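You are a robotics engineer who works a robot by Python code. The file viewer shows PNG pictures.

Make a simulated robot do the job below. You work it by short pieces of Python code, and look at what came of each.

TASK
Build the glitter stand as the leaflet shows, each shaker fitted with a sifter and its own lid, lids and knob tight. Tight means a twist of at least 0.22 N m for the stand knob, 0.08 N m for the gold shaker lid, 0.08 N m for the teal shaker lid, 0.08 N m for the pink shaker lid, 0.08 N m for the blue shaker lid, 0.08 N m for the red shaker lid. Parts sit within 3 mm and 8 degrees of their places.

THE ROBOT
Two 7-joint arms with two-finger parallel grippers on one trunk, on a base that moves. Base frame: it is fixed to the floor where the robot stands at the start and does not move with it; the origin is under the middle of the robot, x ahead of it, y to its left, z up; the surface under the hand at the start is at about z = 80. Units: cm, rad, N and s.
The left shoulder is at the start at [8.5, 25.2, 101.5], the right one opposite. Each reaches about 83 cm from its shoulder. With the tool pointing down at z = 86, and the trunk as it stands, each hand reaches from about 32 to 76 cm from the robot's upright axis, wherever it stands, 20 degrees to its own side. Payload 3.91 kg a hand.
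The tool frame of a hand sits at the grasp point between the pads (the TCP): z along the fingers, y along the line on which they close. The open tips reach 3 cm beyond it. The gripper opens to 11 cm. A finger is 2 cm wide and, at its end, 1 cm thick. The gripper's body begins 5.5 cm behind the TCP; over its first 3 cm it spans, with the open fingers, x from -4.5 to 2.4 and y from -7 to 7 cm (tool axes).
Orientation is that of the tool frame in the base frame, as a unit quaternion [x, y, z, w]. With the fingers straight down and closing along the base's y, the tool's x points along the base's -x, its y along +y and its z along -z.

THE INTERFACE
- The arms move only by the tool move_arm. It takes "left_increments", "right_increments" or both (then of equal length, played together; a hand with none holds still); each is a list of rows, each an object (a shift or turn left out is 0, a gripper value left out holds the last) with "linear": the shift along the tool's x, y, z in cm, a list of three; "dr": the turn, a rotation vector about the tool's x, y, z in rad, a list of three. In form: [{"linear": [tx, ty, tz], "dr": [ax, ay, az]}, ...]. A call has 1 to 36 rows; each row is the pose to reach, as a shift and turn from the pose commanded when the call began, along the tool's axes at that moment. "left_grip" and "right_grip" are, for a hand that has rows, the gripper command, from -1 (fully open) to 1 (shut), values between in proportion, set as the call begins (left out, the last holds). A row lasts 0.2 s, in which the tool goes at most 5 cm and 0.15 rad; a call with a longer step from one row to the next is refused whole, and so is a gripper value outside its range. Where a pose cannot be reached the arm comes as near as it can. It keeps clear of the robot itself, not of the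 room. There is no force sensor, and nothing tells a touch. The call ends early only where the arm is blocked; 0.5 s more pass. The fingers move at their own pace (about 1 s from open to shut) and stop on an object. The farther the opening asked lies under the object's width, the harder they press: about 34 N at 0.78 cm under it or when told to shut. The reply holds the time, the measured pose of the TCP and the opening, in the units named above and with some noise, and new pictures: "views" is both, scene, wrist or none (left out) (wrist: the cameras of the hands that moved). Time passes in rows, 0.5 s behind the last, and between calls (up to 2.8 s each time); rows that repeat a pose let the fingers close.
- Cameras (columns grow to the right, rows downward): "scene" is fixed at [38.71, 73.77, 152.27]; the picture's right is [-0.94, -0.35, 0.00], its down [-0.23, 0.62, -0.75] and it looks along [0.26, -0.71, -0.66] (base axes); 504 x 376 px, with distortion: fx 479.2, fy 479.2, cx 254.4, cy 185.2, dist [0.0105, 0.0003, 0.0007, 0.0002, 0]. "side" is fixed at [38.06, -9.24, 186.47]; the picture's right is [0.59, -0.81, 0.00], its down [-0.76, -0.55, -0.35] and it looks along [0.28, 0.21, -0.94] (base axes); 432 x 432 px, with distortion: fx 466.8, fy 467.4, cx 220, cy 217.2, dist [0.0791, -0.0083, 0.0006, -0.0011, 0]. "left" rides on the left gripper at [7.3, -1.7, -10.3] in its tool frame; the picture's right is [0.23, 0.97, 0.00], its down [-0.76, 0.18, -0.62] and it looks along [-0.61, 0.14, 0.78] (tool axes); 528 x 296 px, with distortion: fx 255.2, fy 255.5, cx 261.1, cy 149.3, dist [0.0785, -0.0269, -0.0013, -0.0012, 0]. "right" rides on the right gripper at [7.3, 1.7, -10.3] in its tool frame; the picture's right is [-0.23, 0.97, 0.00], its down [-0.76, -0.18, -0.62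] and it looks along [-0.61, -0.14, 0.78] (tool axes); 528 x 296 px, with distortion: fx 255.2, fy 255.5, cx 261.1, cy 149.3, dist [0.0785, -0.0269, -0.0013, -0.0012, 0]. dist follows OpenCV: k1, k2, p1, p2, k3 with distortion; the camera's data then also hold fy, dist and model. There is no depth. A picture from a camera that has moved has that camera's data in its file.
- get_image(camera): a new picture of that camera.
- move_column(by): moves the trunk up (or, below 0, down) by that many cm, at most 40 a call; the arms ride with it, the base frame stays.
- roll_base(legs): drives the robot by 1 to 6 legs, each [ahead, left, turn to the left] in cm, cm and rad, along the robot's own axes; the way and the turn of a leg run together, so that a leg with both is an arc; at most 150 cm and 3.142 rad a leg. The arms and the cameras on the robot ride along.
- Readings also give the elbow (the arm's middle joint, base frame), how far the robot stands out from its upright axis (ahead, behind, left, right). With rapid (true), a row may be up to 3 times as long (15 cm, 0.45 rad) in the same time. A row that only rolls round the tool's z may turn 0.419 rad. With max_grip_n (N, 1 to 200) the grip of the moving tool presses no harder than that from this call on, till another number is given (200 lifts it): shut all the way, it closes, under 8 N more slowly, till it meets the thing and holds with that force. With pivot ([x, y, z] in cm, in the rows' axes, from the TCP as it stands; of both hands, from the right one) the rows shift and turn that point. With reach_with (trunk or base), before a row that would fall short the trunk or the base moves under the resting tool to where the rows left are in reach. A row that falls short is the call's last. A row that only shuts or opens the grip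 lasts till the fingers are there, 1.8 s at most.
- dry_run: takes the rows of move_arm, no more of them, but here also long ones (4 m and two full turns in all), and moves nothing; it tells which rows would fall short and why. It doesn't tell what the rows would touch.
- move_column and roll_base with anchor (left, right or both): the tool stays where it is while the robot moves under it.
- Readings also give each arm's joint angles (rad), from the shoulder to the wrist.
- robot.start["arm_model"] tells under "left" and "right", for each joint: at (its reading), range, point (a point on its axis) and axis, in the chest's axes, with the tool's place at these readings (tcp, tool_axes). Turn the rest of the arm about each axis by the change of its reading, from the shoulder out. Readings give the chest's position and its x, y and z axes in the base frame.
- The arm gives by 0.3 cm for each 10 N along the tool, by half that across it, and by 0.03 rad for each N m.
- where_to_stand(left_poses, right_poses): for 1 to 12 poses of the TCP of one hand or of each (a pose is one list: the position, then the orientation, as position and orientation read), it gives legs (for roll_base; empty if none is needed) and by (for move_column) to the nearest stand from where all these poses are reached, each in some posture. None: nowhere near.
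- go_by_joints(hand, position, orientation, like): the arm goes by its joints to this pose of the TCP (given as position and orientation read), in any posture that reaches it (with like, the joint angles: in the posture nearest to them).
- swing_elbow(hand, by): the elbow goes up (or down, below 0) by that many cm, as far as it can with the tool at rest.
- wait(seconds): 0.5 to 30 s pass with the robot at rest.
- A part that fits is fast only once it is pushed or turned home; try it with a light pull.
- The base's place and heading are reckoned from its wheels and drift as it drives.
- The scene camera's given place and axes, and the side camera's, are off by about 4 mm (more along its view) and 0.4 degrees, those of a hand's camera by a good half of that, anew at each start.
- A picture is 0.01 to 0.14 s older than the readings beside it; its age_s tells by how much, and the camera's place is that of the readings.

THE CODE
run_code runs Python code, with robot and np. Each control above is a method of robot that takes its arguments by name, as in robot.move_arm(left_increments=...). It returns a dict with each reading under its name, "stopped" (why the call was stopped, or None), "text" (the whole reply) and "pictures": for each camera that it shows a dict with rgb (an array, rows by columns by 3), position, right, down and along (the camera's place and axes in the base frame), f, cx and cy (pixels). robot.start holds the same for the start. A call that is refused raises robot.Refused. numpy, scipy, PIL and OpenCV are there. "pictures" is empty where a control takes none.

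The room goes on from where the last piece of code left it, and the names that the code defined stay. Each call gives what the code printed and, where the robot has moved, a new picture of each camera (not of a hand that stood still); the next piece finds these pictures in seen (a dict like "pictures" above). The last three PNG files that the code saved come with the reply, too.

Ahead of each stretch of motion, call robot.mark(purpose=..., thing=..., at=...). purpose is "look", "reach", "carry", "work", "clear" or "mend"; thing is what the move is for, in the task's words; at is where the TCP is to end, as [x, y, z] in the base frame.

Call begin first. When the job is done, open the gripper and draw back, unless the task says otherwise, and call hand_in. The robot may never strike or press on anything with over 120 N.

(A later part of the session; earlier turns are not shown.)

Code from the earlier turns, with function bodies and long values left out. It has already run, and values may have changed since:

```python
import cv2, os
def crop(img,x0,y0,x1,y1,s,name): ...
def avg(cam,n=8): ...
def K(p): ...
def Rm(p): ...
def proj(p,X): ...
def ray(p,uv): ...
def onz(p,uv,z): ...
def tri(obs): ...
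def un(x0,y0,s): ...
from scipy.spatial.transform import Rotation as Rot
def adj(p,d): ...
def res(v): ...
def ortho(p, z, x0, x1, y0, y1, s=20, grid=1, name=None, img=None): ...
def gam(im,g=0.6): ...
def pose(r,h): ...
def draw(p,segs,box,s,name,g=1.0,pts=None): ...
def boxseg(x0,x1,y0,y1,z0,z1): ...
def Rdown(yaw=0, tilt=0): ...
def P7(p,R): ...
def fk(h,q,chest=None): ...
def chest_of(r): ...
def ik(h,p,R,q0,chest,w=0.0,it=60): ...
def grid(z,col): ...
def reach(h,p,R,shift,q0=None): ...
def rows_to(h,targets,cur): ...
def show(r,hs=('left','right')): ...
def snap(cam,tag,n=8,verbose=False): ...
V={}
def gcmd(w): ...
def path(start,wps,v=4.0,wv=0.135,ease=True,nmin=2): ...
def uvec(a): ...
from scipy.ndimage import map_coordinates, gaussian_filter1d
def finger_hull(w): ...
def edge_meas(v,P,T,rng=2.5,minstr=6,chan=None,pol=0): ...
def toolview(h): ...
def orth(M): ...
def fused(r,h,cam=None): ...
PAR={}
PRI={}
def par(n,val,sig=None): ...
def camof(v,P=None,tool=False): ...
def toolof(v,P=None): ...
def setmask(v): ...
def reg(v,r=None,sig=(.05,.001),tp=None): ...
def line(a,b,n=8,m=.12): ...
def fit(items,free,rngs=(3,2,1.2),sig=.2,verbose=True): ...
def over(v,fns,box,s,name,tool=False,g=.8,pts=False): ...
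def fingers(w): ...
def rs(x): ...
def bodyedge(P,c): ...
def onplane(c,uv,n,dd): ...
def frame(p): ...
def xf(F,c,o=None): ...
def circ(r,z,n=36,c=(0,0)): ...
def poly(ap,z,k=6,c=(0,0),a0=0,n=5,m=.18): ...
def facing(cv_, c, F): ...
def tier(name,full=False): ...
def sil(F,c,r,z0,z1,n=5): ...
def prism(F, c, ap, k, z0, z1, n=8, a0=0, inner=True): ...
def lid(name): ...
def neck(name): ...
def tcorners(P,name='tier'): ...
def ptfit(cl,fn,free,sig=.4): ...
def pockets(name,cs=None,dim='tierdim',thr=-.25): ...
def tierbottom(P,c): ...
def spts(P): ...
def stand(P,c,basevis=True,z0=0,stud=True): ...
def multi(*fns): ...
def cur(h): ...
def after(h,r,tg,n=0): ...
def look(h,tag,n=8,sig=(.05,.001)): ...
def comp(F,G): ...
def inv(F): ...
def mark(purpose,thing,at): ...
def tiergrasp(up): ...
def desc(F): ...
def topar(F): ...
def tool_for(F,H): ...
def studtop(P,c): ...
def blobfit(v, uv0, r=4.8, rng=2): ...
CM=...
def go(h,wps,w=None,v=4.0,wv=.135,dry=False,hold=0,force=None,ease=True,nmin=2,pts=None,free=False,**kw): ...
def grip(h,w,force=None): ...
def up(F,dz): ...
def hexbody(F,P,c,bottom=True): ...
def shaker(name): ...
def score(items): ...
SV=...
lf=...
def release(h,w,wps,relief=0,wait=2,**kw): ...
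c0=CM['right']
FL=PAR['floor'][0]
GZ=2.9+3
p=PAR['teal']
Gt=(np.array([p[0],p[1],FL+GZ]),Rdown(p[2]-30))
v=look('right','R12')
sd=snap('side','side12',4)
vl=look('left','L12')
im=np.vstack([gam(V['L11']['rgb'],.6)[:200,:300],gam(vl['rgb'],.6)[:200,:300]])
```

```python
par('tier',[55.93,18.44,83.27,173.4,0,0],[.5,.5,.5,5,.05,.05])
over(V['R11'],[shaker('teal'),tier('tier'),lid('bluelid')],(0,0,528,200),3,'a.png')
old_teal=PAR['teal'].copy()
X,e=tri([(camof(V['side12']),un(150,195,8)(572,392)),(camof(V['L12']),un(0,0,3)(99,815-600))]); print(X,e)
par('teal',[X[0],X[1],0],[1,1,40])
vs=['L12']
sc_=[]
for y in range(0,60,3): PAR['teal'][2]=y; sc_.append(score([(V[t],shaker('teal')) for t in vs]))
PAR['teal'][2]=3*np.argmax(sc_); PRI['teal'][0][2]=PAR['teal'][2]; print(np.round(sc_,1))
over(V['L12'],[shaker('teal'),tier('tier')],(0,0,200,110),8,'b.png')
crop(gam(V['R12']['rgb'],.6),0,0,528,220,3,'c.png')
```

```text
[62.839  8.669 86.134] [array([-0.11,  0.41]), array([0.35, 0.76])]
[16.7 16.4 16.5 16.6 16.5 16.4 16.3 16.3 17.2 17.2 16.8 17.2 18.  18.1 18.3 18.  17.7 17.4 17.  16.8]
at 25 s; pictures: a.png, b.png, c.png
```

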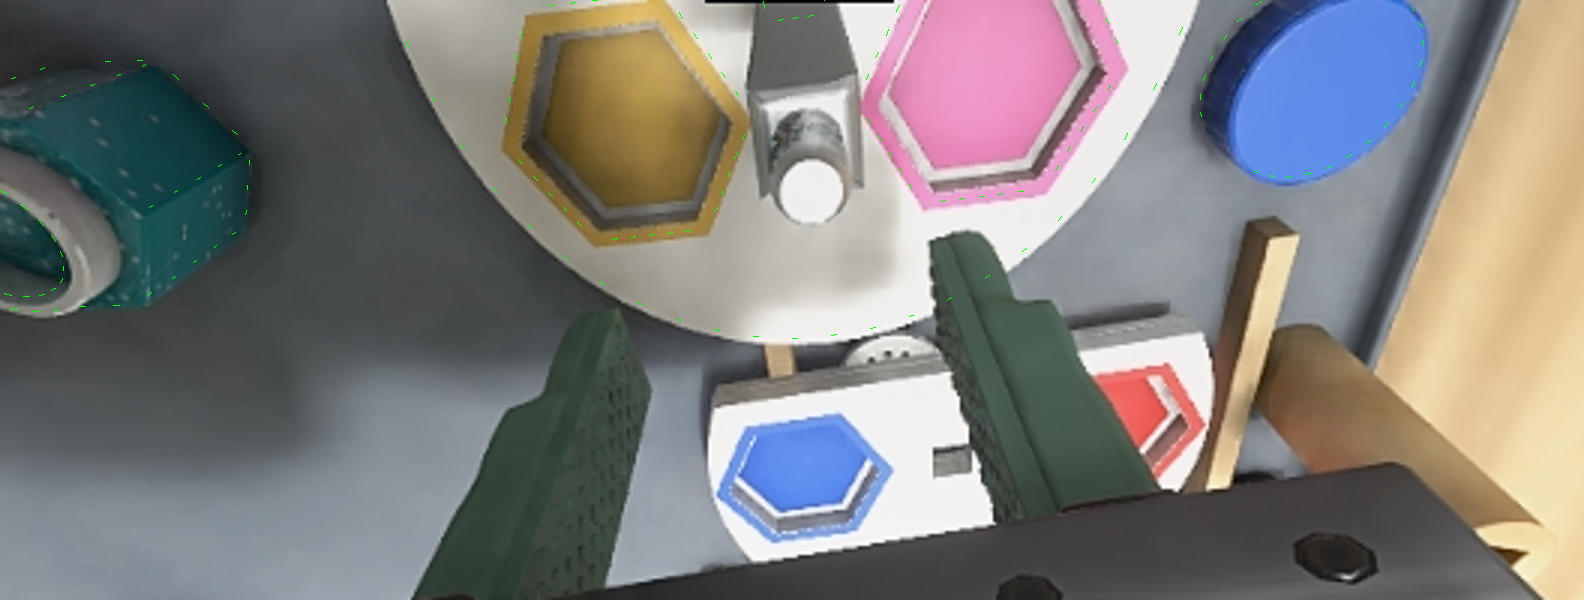

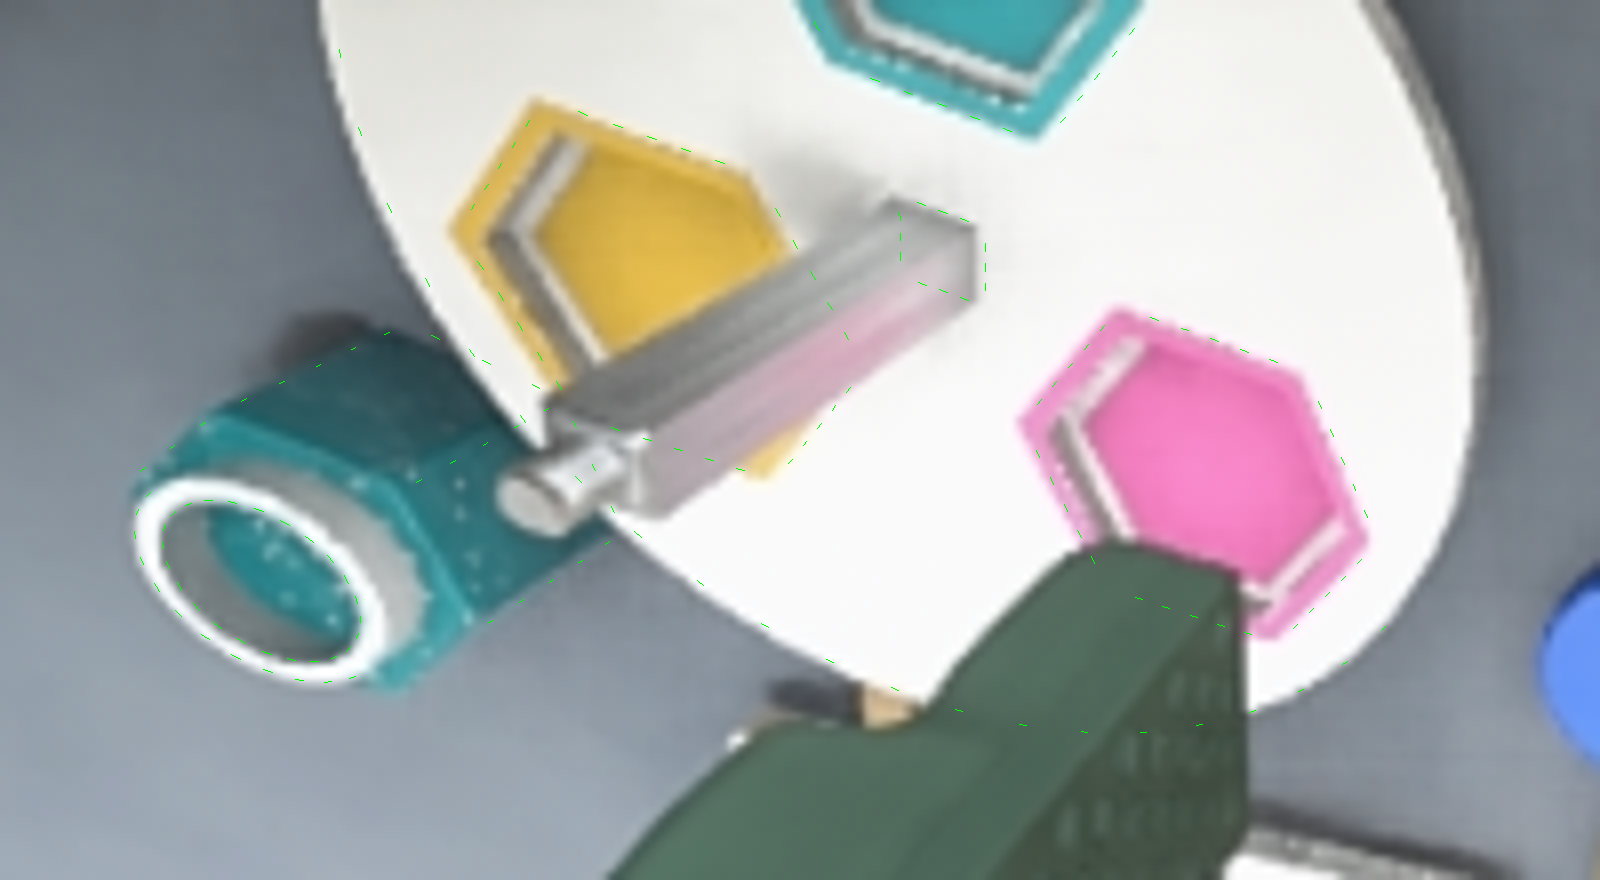

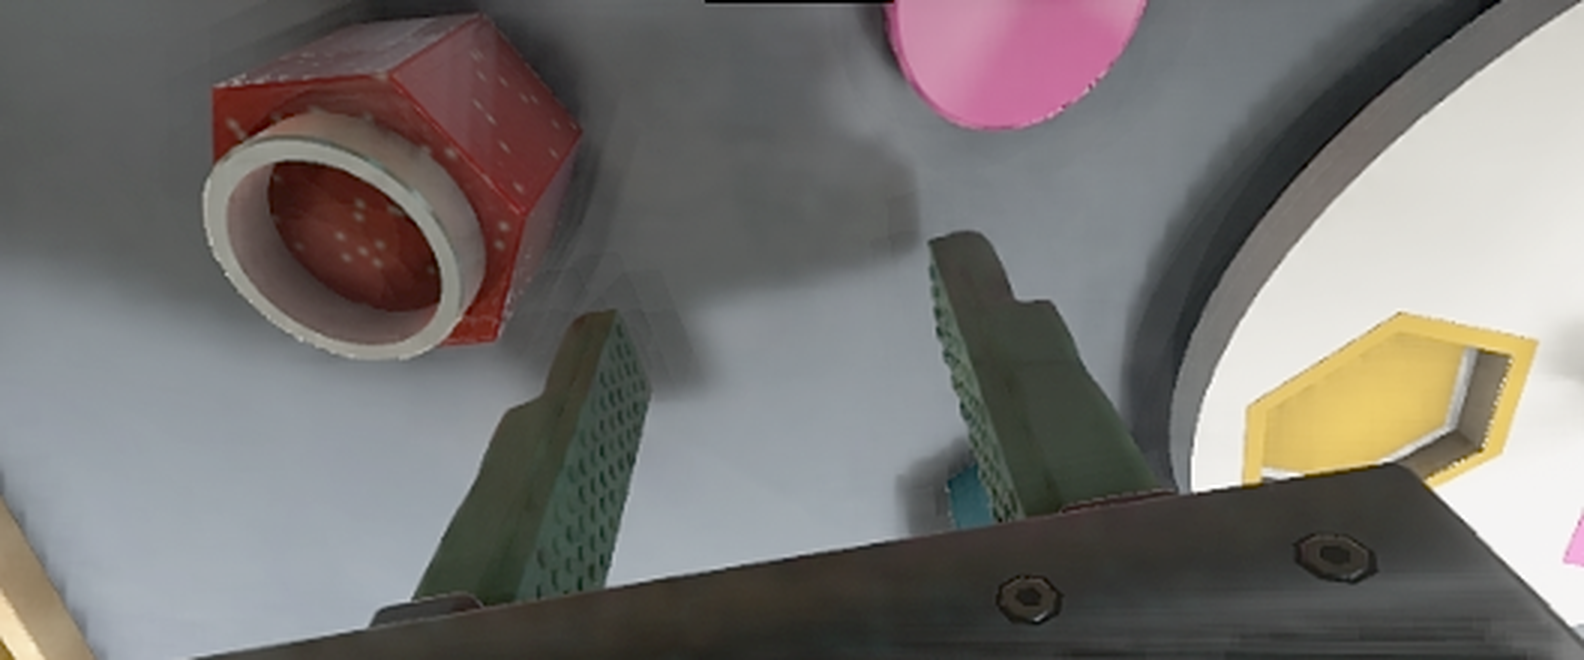

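```python
fit([(V['L12'],shaker('teal'))],['teal'],(1.8,1.2))
p=PAR['teal']; Gt=(np.array([p[0],p[1],FL+GZ]),Rdown(p[2]-90))
mark('mend','teal shaker',Gt[0])
go('right',[up(CM['right'],4.5)+(2.5,),(np.array([59,4.2,92.3]),Rdown(-5),3),up(Gt,5)+(3,)],w=6.5)
v=look('right','R13')
fit([(v,multi(shaker('teal')))],['teal'],(3,1.8,1.2))
over(v,[shaker('teal'),tier('tier')],(100,0,440,220),4,'a.png')
```

```text
L12: n=61 med|e|=0.16 >0.6:0.08
   teal [62.87   8.63  46.597] +- [0.014 0.014 0.561]
t=27.8 right rows=12 p=[62.9    8.662 91.486] w=6.47 err=[ 0.03   0.032 -0.013] rot=[-0.     0.002 -0.005] q=[2.435, 0.34, -1.613, 1.679, -1.328, 1.588, -1.045] chest=[19.97, 12.98, 102.4]
   R13: n=52 med|e|=0.31 >0.6:0.19
   teal [62.887  8.747 46.385] +- [0.01  0.01  0.463]
at 28 s; pictures: scene, right, side, a.png
```

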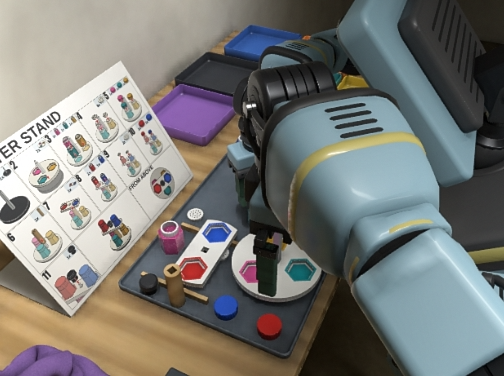

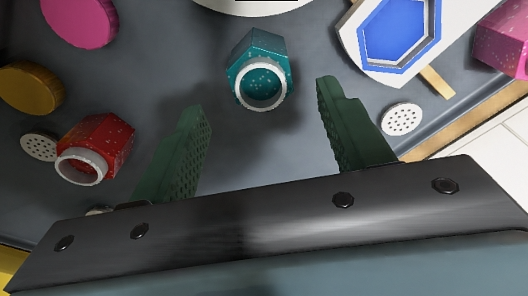

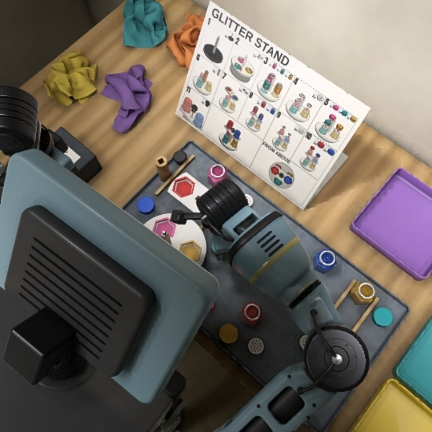

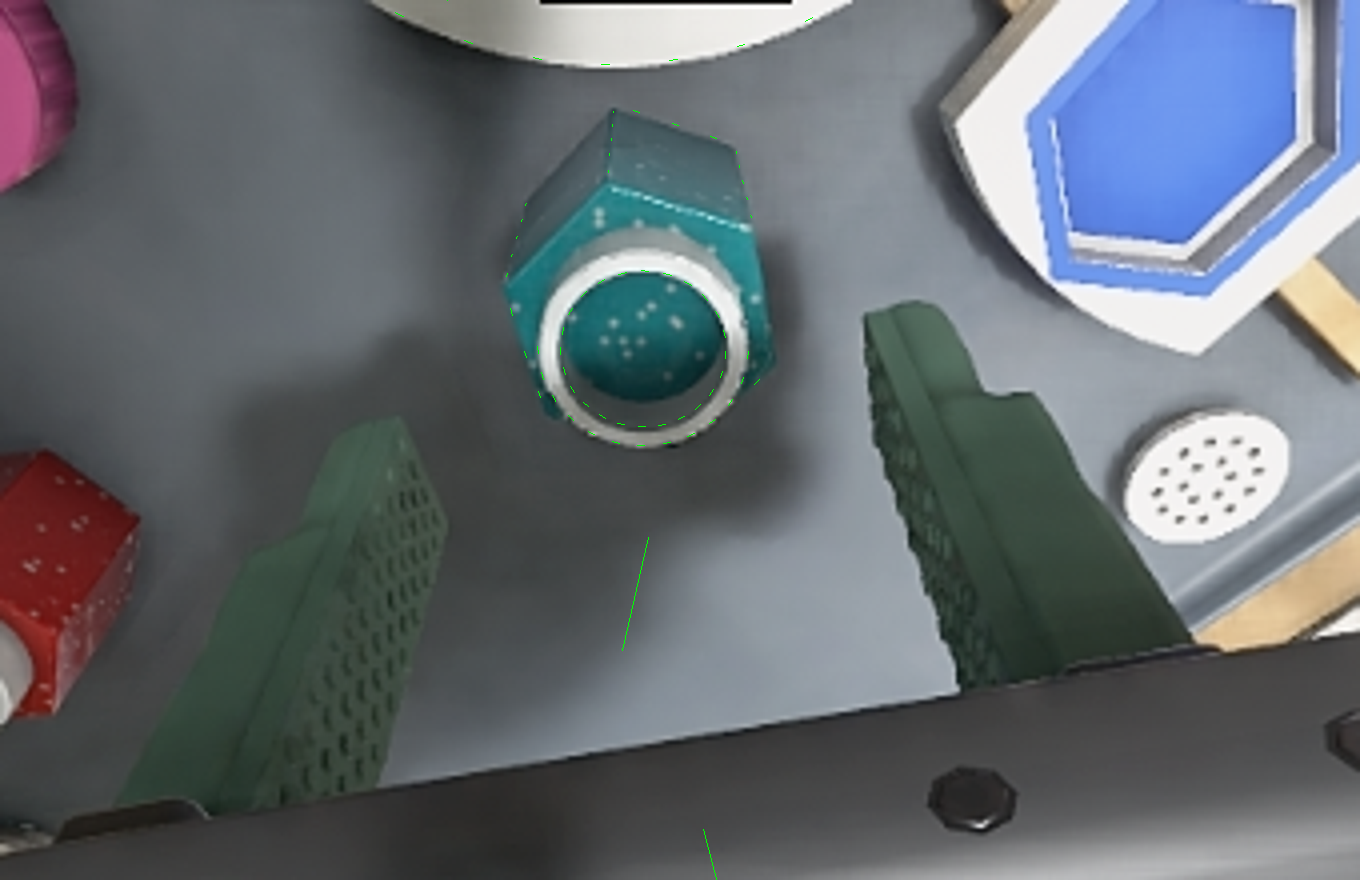

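```python
def shk(name):
    def fn(P,c):
        F=frame(P[name]); hn,ro,ri=P['shdim'][:3]
        k=xf(F,circ(ro,hn,24),{'rng':2}); k[2]['vis']=facing(k,c,F)<0
        return hexbody(F,P,c)+[k,xf(F,circ(ri,hn,24),{'rng':2})]
    return fn
def setp(name,F,sig):
    par(name,topar(F),sig)
def fresh(name):
    PRI[name]=(PAR[name].copy(),PRI[name][1])
p=PAR['teal']; rel=np.array([p[0],p[1],FL+GZ])-toolof(v)[0]
Gt=(CM['right'][0]+rel,Rdown(p[2]-90))
mark('reach','teal shaker',Gt[0])
go('right',[Gt],v=1.5)
v=look('right','R14'); 
fit([(v,shaker('teal'))],['n_R14'],(3,1.8,1.2))
over(v,[shaker('teal')],(150,10,400,200),6,'a.png')
print(comp(inv(toolof(v)),frame([p[0],p[1],FL,p[2]]))[0])
grip('right',0,20)
v=look('right','R15')
setp('held',frame([p[0],p[1],FL,p[2]]),[.5,.5,.3,5,2,2])
fit([(v,shk('held'))],['held'],(3,1.8,1.2))
HS=comp(inv(toolof(v)),frame(PAR['held'])); print(desc(HS))
over(v,[shk('held')],(150,10,400,200),6,'b.png')
```

```text
t=29.3 right rows=5 p=[62.861  8.65  86.295] w=6.47 err=[ 0.004 -0.066 -0.217] rot=[-0.     0.001  0.001] q=[2.363, 0.344, -1.677, 1.712, -1.407, 1.504, -1.028] chest=[19.9, 13.13, 102.46]
   R14: n=46 med|e|=0.21 >0.6:0.26
   n_R14 [ 0.031  0.076  0.038  0.     0.    -0.   ] +- [0.01  0.015 0.024 0.001 0.001 0.001]
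[0.017 0.015 5.734]
t=30.4 right rows=1 p=[62.837  8.654 86.308] w=4.14 err=[-0.02  -0.062 -0.204] rot=[0.    0.001 0.001] q=[2.361, 0.344, -1.676, 1.712, -1.407, 1.504, -1.028] chest=[19.89, 13.13, 102.46]
   R15: n=39 med|e|=0.12 >0.6:0.13
   held [62.874  8.592 80.514 45.746 -0.53  -0.183] +- [0.015 0.018 0.032 0.369 0.192 0.196]
p=[-0.074 -0.016  5.794] yaw=90.70 normal=[ 0.01   0.004 -1.   ]
at 30 s; pictures: scene, right, side, a.png, b.png
```

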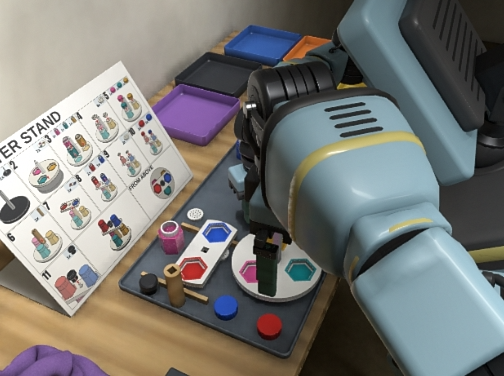

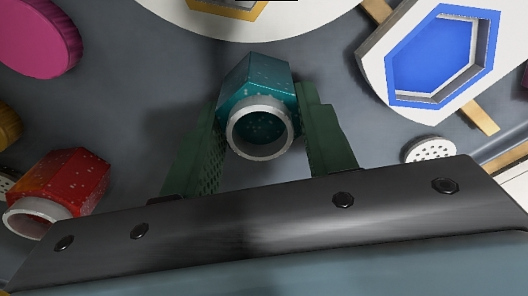

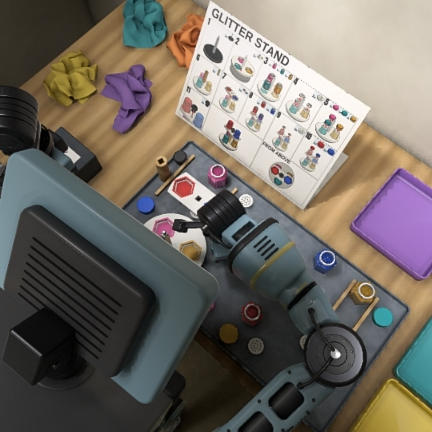

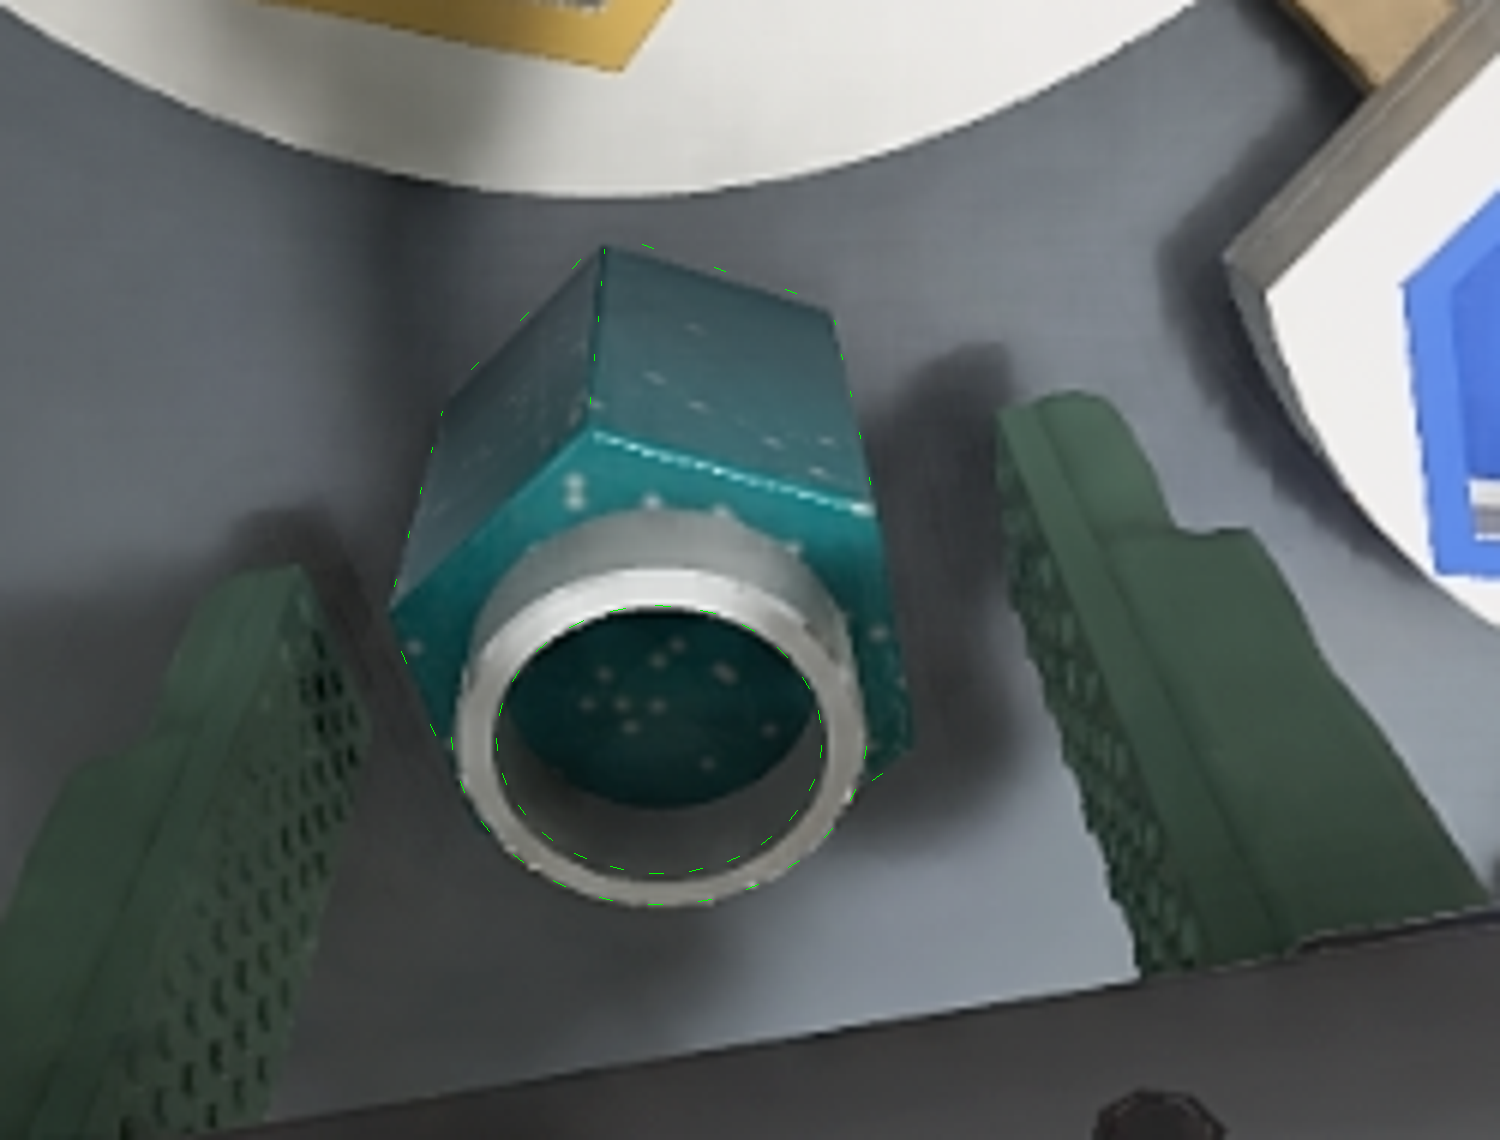

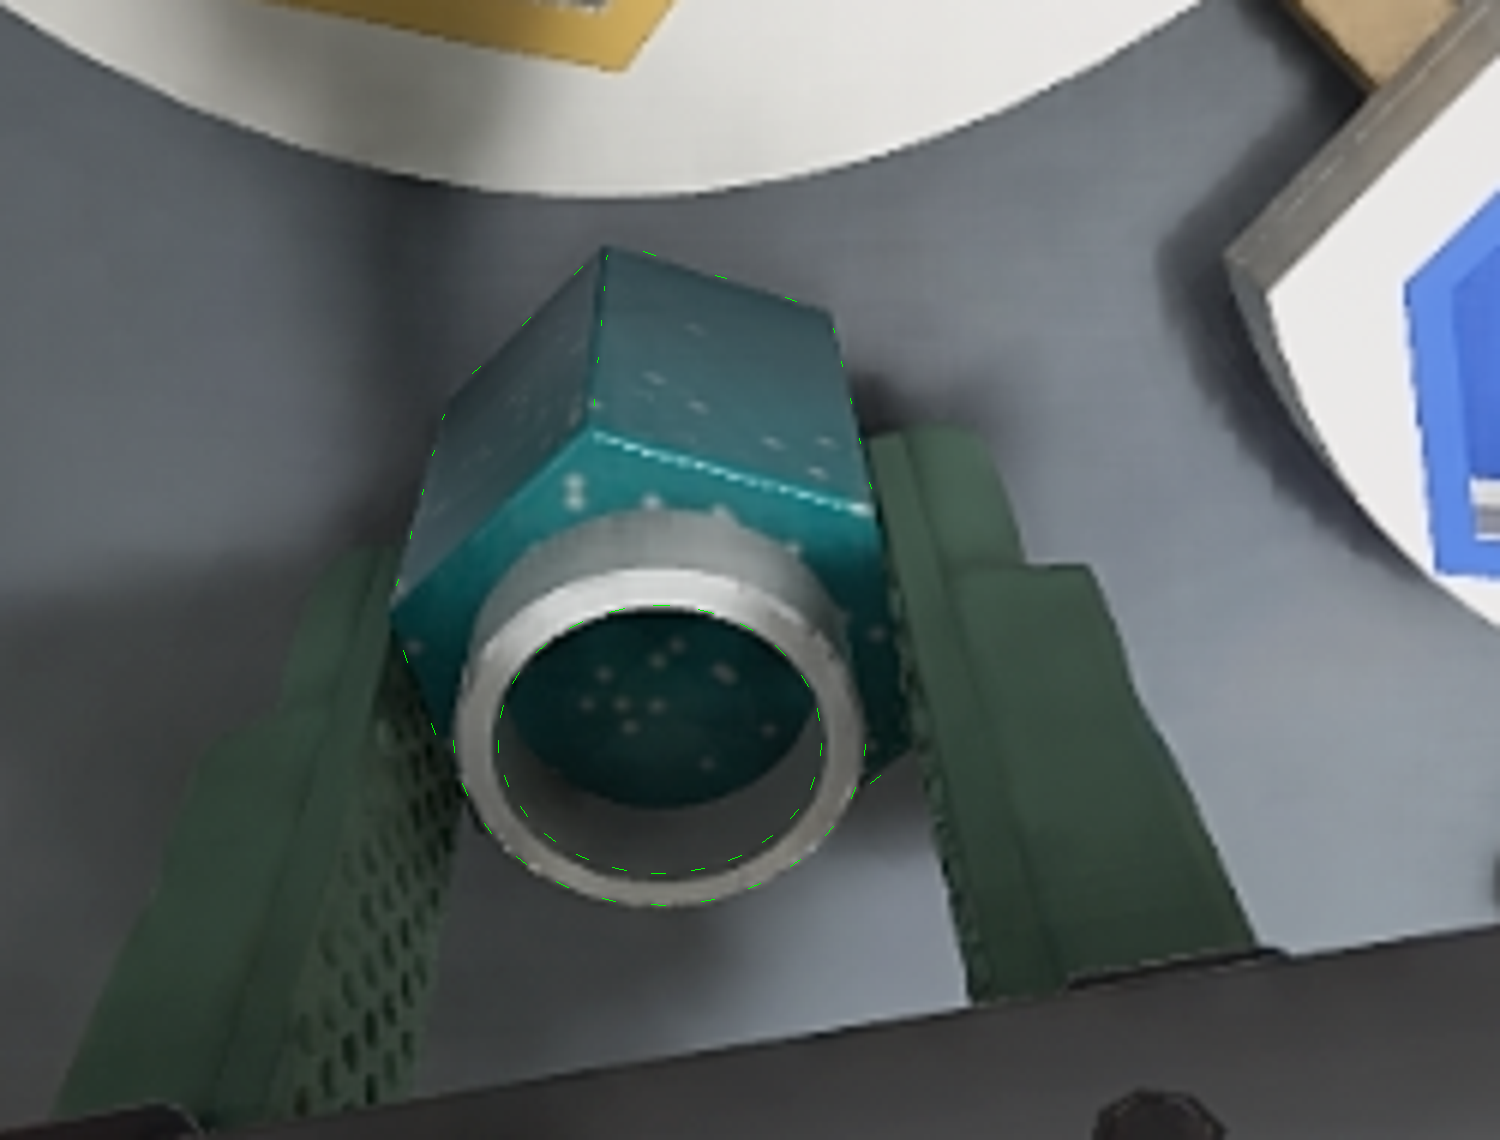

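```python
def hexbody(F,P,c,bottom=True):
    ap,hb=P['shdim'][3:5]; o=prism(F,c,ap,6,.2,hb-.2,5)
    if bottom:
        k=xf(F,poly(ap,0,6,n=4)); k[2]['vis']=facing(k,c,F)>.12; o.append(k)
    k=xf(F,poly(ap,hb,6,n=3)); f=facing(k,c,F)
    d_=F[1].T@(c['position']-F[0]); L=(k[0]-F[0])@F[1]; hid=np.zeros(len(L),bool)
    for t in np.linspace(0,P['shdim'][0]-hb,4):
        q=L+(d_-L)*(t/(d_[2]-hb)); hid|=np.hypot(q[:,0],q[:,1])<P['shdim'][1]+.12
    k[2].update(vis=~hid,w=.6); o.append(k)
    return o
def shk(name):
    def fn(P,c):
        F=frame(P[name]); hn,ro,ri=P['shdim'][:3]
        return hexbody(F,P,c)+[xf(F,circ(ro,hn,24),{'rng':2}),xf(F,circ(ri,hn,24),{'rng':2})]
    return fn
def shaker(name):
    def fn(P,c):
        p=P[name]; return shk('_')({**P,'_':[p[0],p[1],P['floor'][0],p[2]]},c)
    return fn
PAR['shdim'][2]=1.39; PRI['floor']=(PAR['floor'].copy(),np.array([.1]))
fit([(V['R13'],multi(shaker('teal'),shaker('red'),lid('goldlid'),lid('pinklid'))),(V['R14'],shaker('teal')),(V['R12'],shaker('red')),(V['R1'],shaker('red'))],['shdim','teal','red','n_R12','n_R13','n_R14','floor','liddim'],(2,1.2))
fit([(v,shk('held'))],['held'],(1.8,1.2))
HS=comp(inv(toolof(v)),frame(PAR['held'])); print(desc(HS))
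def pocket(Ft,a,rp=None): return comp(Ft,(PAR['tierdim'][1]*uvec(a)+[0,0,-.8],np.eye(3)))
def place_pose(Fp,H,yaw,lift=0,k=60):
    # tool pose that puts the held hexagon on pocket frame Fp, tool yaw nearest to yaw
    best=None
    for j in range(int(360/k)):
        T=tool_for(comp(Fp,(np.array([0,0,lift]),Rot.from_euler('z',k*j,degrees=True).as_matrix())),H)
        a=np.linalg.norm(Rot.from_matrix(T[1].T@Rdown(yaw)).as_rotvec())
        if best is None or a<best[0]: best=(a,T)
    return best[1]
T=place_pose(pocket(frame(PAR['tier']),0),HS,-36.6,1.3); print(T[0])
mark('carry','teal shaker',T[0]-[0,0,1.3])
c0=CM['right']
go('right',[up(c0,3)+(1.5,),(np.array([57,8.8,92.]),Rdown(-42),3),(np.array([49.8,13,92.]),Rdown(-39),3),(T[0]+[-.7,-.7,1.5],T[1],2),T+(1.,)])
v=look('right','R16')
over(v,[tier('tier')],(100,0,440,220),4,'a.png')
```

```text
R13: n=206 med|e|=0.22 >0.6:0.09
   R14: n=80 med|e|=0.20 >0.6:0.04
   R12: n=39 med|e|=0.41 >0.6:0.44
   R1: n=77 med|e|=0.15 >0.6:0.04
   shdim [5.58  1.692 1.389 2.091 4.49 ] +- [0.024 0.005 0.004 0.006 0.032]
   teal [62.884  8.657 46.015] +- [0.023 0.021 0.265]
   red [54.613 -5.428 12.205] +- [0.012 0.012 0.287]
   n_R12 [ 0.006 -0.001 -0.012  0.     0.    -0.   ] +- [0.018 0.019 0.033 0.001 0.001 0.001]
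   n_R13 [-0.004 -0.069 -0.038  0.    -0.     0.001] +- [0.019 0.028 0.031 0.001 0.001 0.001]
   n_R14 [0.003 0.026 0.038 0.    0.    0.   ] +- [0.02  0.029 0.032 0.001 0.001 0.001]
   floor [80.672] +- [0.045]
   liddim [2.067 1.509] +- [0.022 0.046]
   R15: n=66 med|e|=0.19 >0.6:0.03
   held [62.857  8.617 80.635 45.67  -0.141 -0.02 ] +- [0.014 0.017 0.026 0.377 0.167 0.164]
p=[-0.045 -0.01   5.673] yaw=90.78 normal=[ 0.003  0.001 -1.   ]
[51.147 19.012 89.443]
t=33.4 right rows=13 p=[51.077 19.118 89.264] w=4.13 err=[-0.07   0.106 -0.18 ] rot=[-0.002  0.005  0.001] q=[2.435, 0.073, -1.6, 1.838, -1.321, 1.494, -0.766] chest=[19.88, 13.07, 102.75]
at 33 s; pictures: scene, right, side, a.png
```

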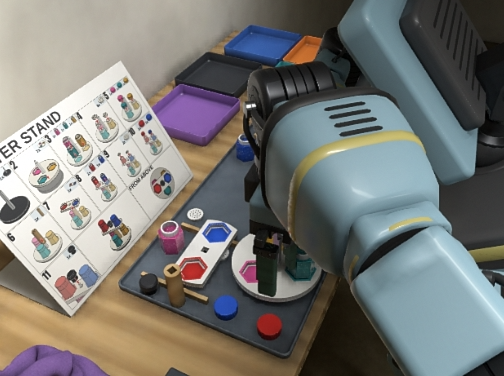

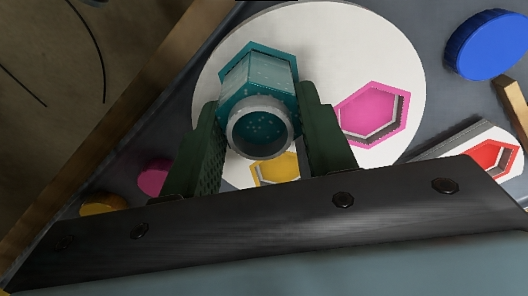

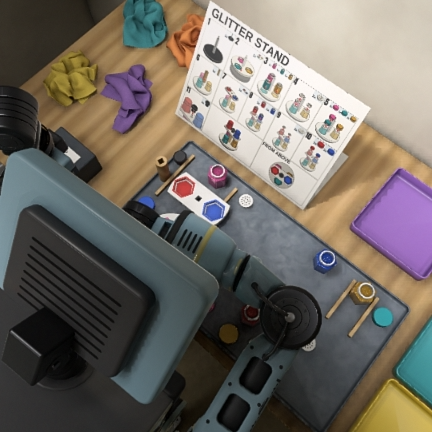

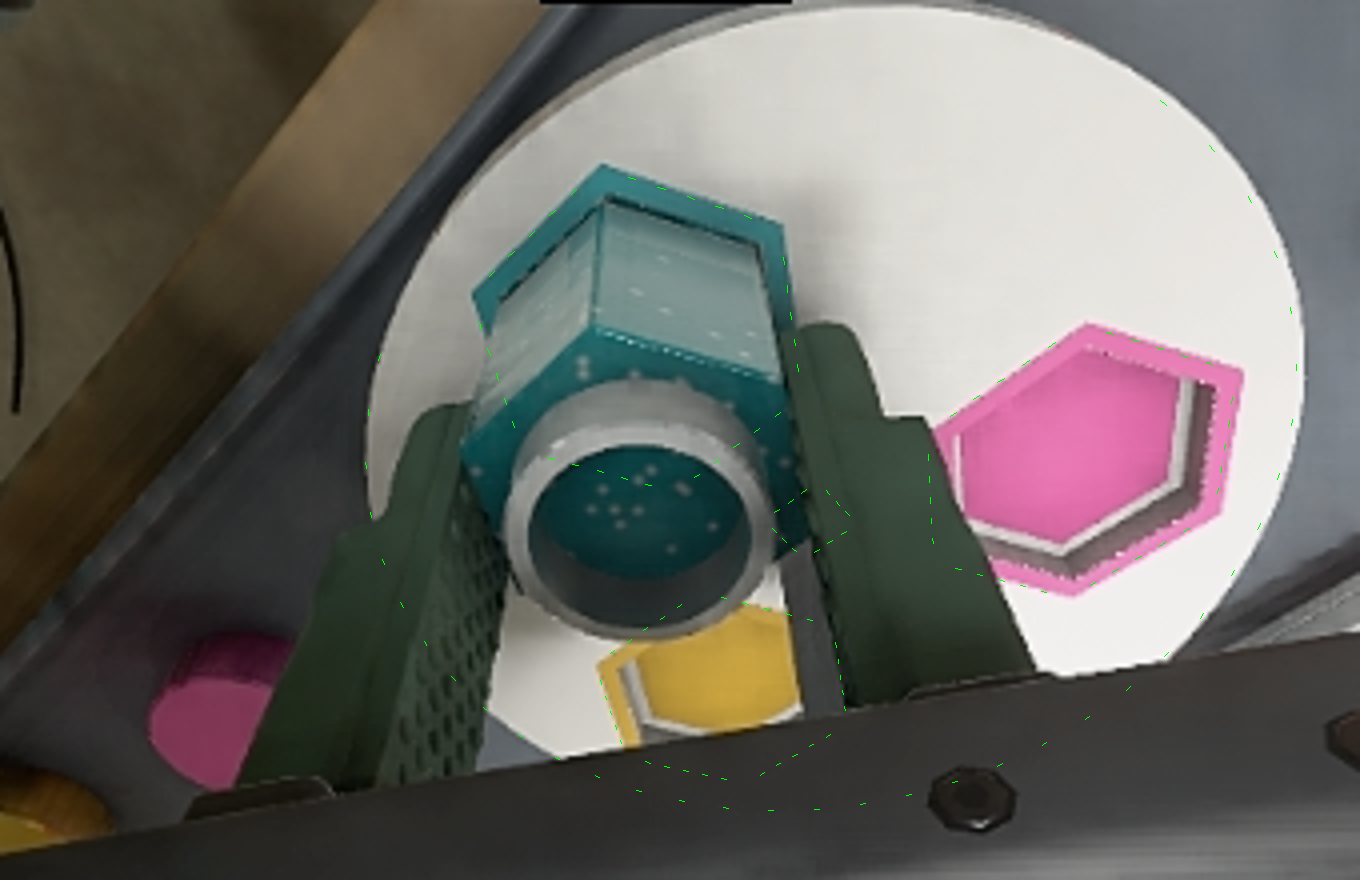

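```python
def hidden(c,Pts,cyls):
    hid=np.zeros(len(Pts),bool); o=c['position']
    for (x,y),r,z0,z1 in cyls:
        for z in np.linspace(z0,z1,max(2,int((z1-z0)/.3))):
            t=(z-Pts[:,2])/(o[2]-Pts[:,2]); q=Pts+(o-Pts)*t[:,None]
            hid|=(t>.004)&(t<1)&(np.hypot(q[:,0]-x,q[:,1]-y)<r)
    return hid
def hexhid(c,Pts,F,ap,hb,m=.08):
    L=(Pts-F[0])@F[1]; o=F[1].T@(c['position']-F[0]); hid=np.zeros(len(L),bool)
    N=np.array([uvec(60*k) for k in range(6)])
    for z in np.linspace(0,hb,15):
        t=(z-L[:,2])/(o[2]-L[:,2]); q=L+(o-L)*t[:,None]; hid|=(t>0)&((q@N.T).max(1)<ap+m)
    for z in np.linspace(hb,PAR['shdim'][0]+.3,4):
        t=(z-L[:,2])/(o[2]-L[:,2]); q=L+(o-L)*t[:,None]; hid|=(t>0)&(np.hypot(q[:,0],q[:,1])<PAR['shdim'][1]+m)
    return hid
def masked(fn,hf):
    def g(P,c):
        o=[]
        for k in fn(P,c):
            op=dict(k[2]) if len(k)>2 else {}
            if P is PAR: op['vis']=op.get('vis',np.ones(len(k[0]),bool))&~hf(c,k[0])
            o.append((k[0],k[1],op))
        return o
    return g
PLACED={}   # name -> pocket angle on lower tier
def postcyl(): return [(PAR['tier'][:2],.95,PAR['tier'][2],94.8)]
def hider(heldF=None,extra=[]):
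    def hf(c,Pts):
        h=hidden(c,Pts,postcyl()+extra)
        if heldF is not None: h|=hexhid(c,Pts,heldF,2.1,4.5)
        for k,a in PLACED.items(): h|=hexhid(c,Pts,pocket(frame(PAR['tier']),a),2.1,6.4 if k in CAPPED else 4.5,.15)
        return h
    return hf
CAPPED=set()
def align_shaker(v,H,a,yaw,plot=True):
    setp('held',comp(toolof(v),H),[.3,.3,.1,3,1,1])
    fit([(v,shk('held'))],['held'],(1.8,1.2))
    Fh=frame(PAR['held']); H2=comp(inv(toolof(v)),Fh); print(' in hand',desc(H2))
    par('tv',PAR['tier'],[.4,.4,.2,3,.15,.15])
    fn=masked(tier('tv'),hider(Fh))
    fit([(v,fn)],['tv'],(3,1.8,1.2))
    Fp=pocket(frame(PAR['tv']),a); rel=comp(inv(Fp),Fh); print(' rel to pocket',desc(rel))
    if plot: over(v,[fn,shk('held')],(100,0,440,220),4,'a.png')
    return H2,Fp
HS,Fp=align_shaker(v,HS,0,-36.6)
over(v,[lambda P,c:[xf(Fp,poly(2.15,.8))],shk('held')],(205,30,310,110),14,'b.png')
```

```text
R16: n=64 med|e|=0.23 >0.6:0.14
   held [51.085 19.092 83.583 53.775 -0.027  0.197] +- [0.012 0.019 0.029 0.372 0.18  0.152]
 in hand p=[-0.053  0.003  5.68 ] yaw=90.46 normal=[ 0.003 -0.001 -1.   ]
   R16: n=46 med|e|=0.08 >0.6:0.00
   tv [ 55.894  18.536  83.375 173.414   0.002   0.035] +- [0.01  0.006 0.02  0.091 0.137 0.121]
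 rel to pocket p=[ 0.048 -0.001  1.005] yaw=-119.64 normal=[-0.003 -0.001  1.   ]
at 33 s; pictures: a.png, b.png
```

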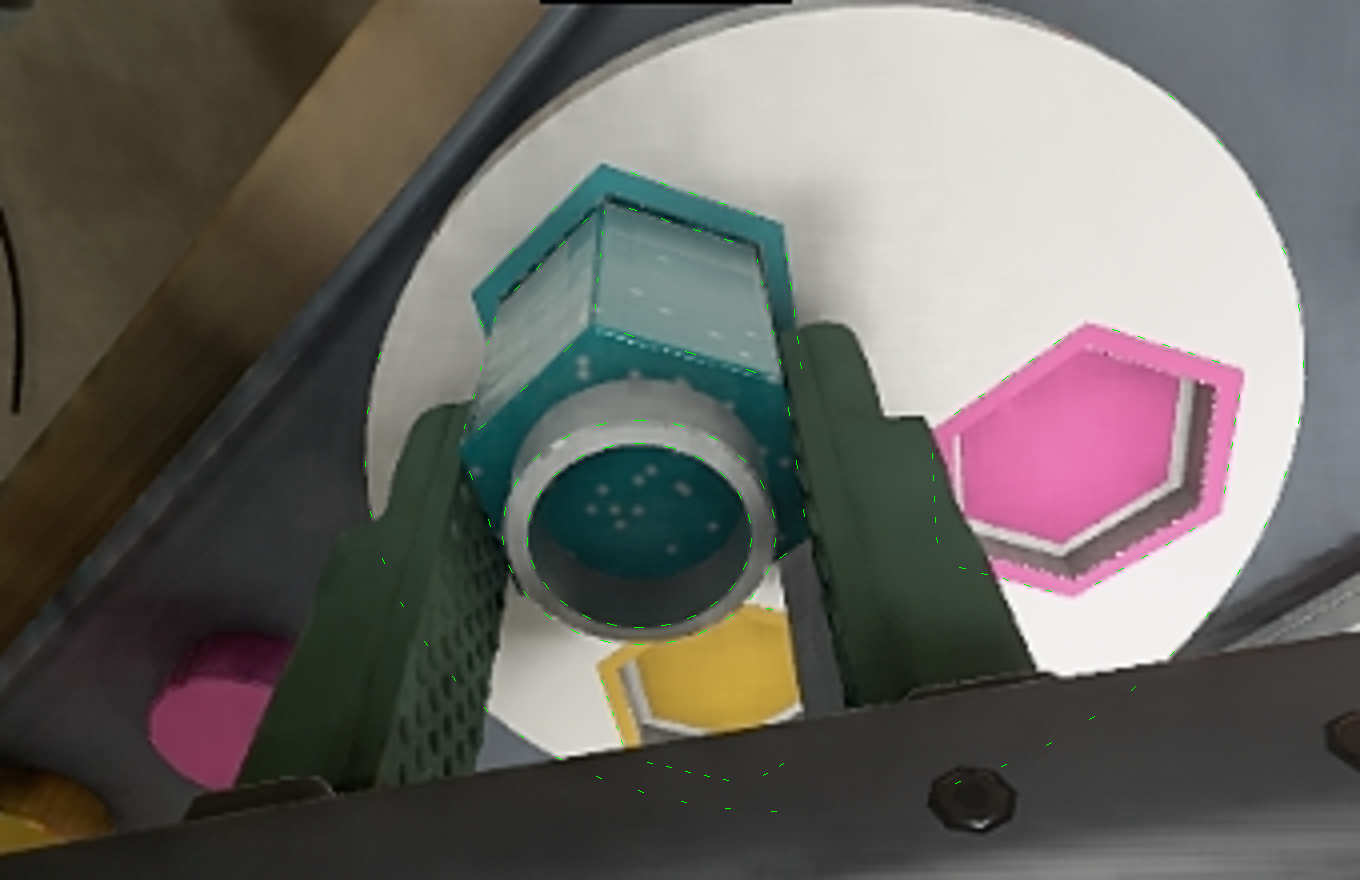

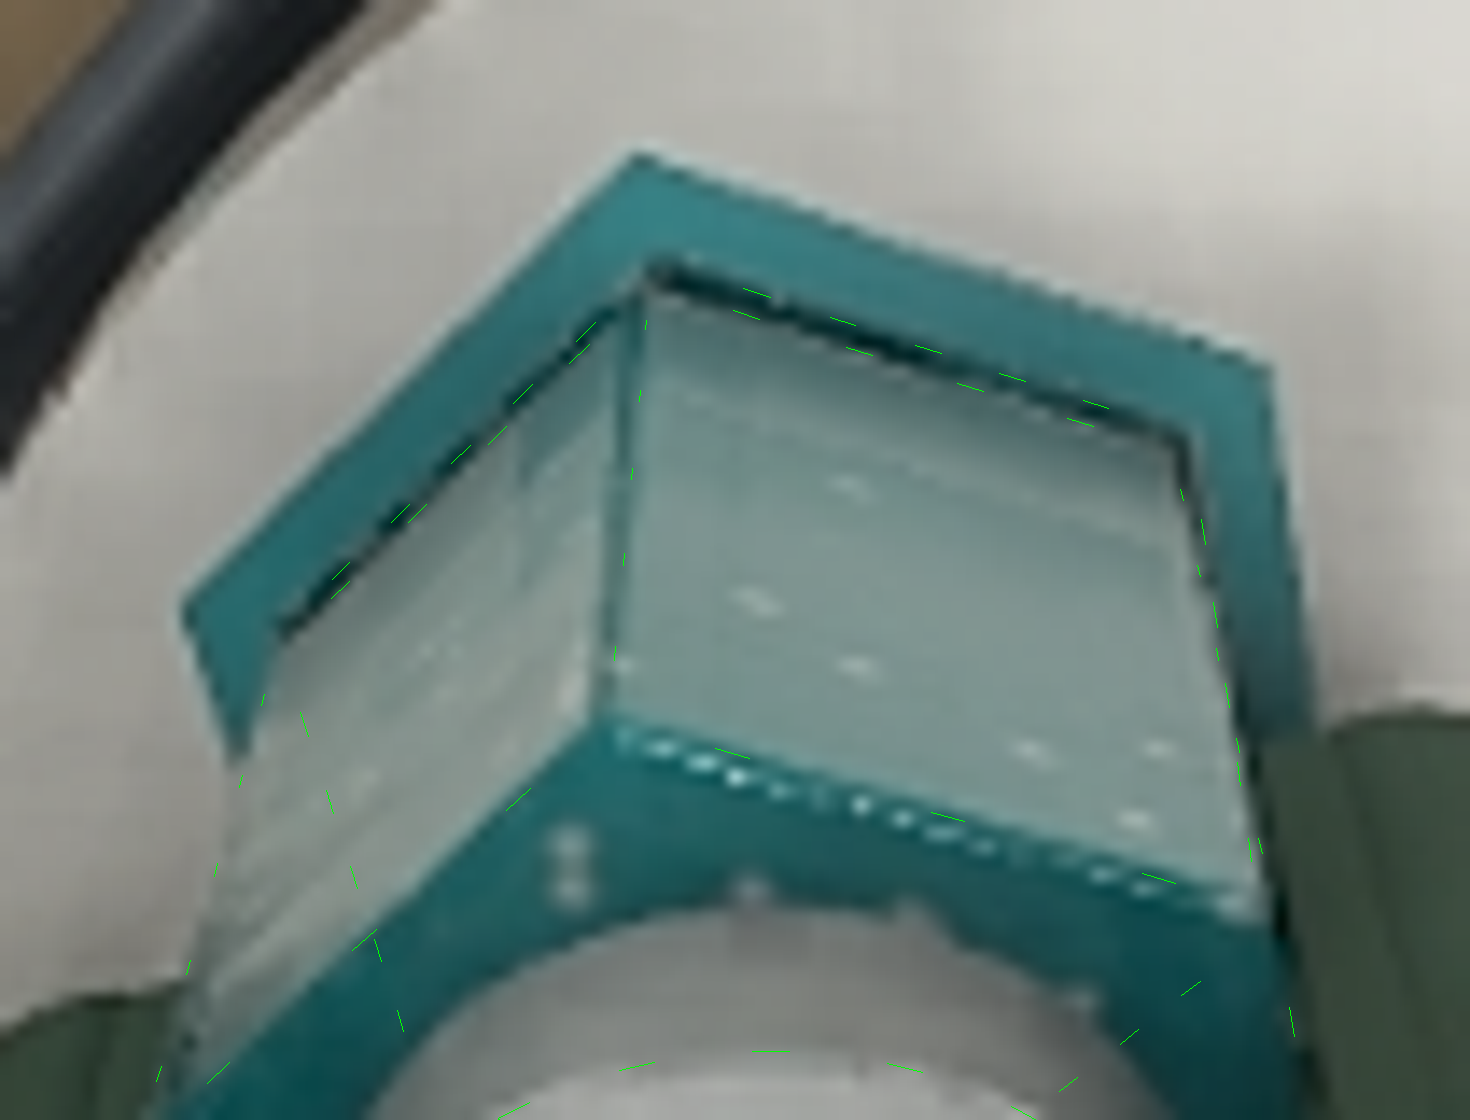

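```python
def corrected(h,v,T):
    # commanded pose that moves the tool from its pose in view v to T
    tp,tR=toolof(v); return (CM[h][0]+T[0]-tp, T[1]@tR.T@CM[h][1])
def yawonly(v,Fp,H,lift,k=60):
    # keep tilt; fix position and yaw
    tp,tR=toolof(v); Fh=comp((tp,tR),H); rel=comp(inv(Fp),Fh)
    dy=-((np.degrees(np.arctan2(rel[1][1,0],rel[1][0,0]))+k/2)%k-k/2)
    return tool_for((Fp[0]+[0,0,lift],Rot.from_euler('z',dy,degrees=True).as_matrix()@Fh[1]),H)
T1=corrected('right',v,yawonly(v,Fp,HS,.92)); T2=up(T1,-.97)
go('right',[T1+(.1,),T2+(.3,)],ease=False)
v=look('right','R17')
HS,Fp=align_shaker(v,HS,0,-36.6)
```

```text
t=34.7 right rows=5 p=[51.296 18.974 88.325] w=4.13 err=[ 0.103 -0.032 -0.063] rot=[-0.    -0.003 -0.002] q=[2.424, 0.075, -1.616, 1.85, -1.346, 1.478, -0.75] chest=[19.88, 13.07, 102.75]
   R17: n=61 med|e|=0.23 >0.6:0.20
   held [51.341 18.975 82.661 53.066  0.185 -0.309] +- [0.015 0.029 0.028 0.383 0.261 0.162]
 in hand p=[-0.035  0.013  5.664] yaw=90.63 normal=[ 0.002 -0.003 -1.   ]
   R17: n=48 med|e|=0.08 >0.6:0.00
   tv [ 56.052  18.421  83.346 173.404   0.053   0.009] +- [0.009 0.006 0.018 0.088 0.125 0.118]
 rel to pocket p=[-0.05  -0.008  0.113] yaw=-120.34 normal=[0.005 0.003 1.   ]
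at 35 s; pictures: scene, right, side, a.png
```

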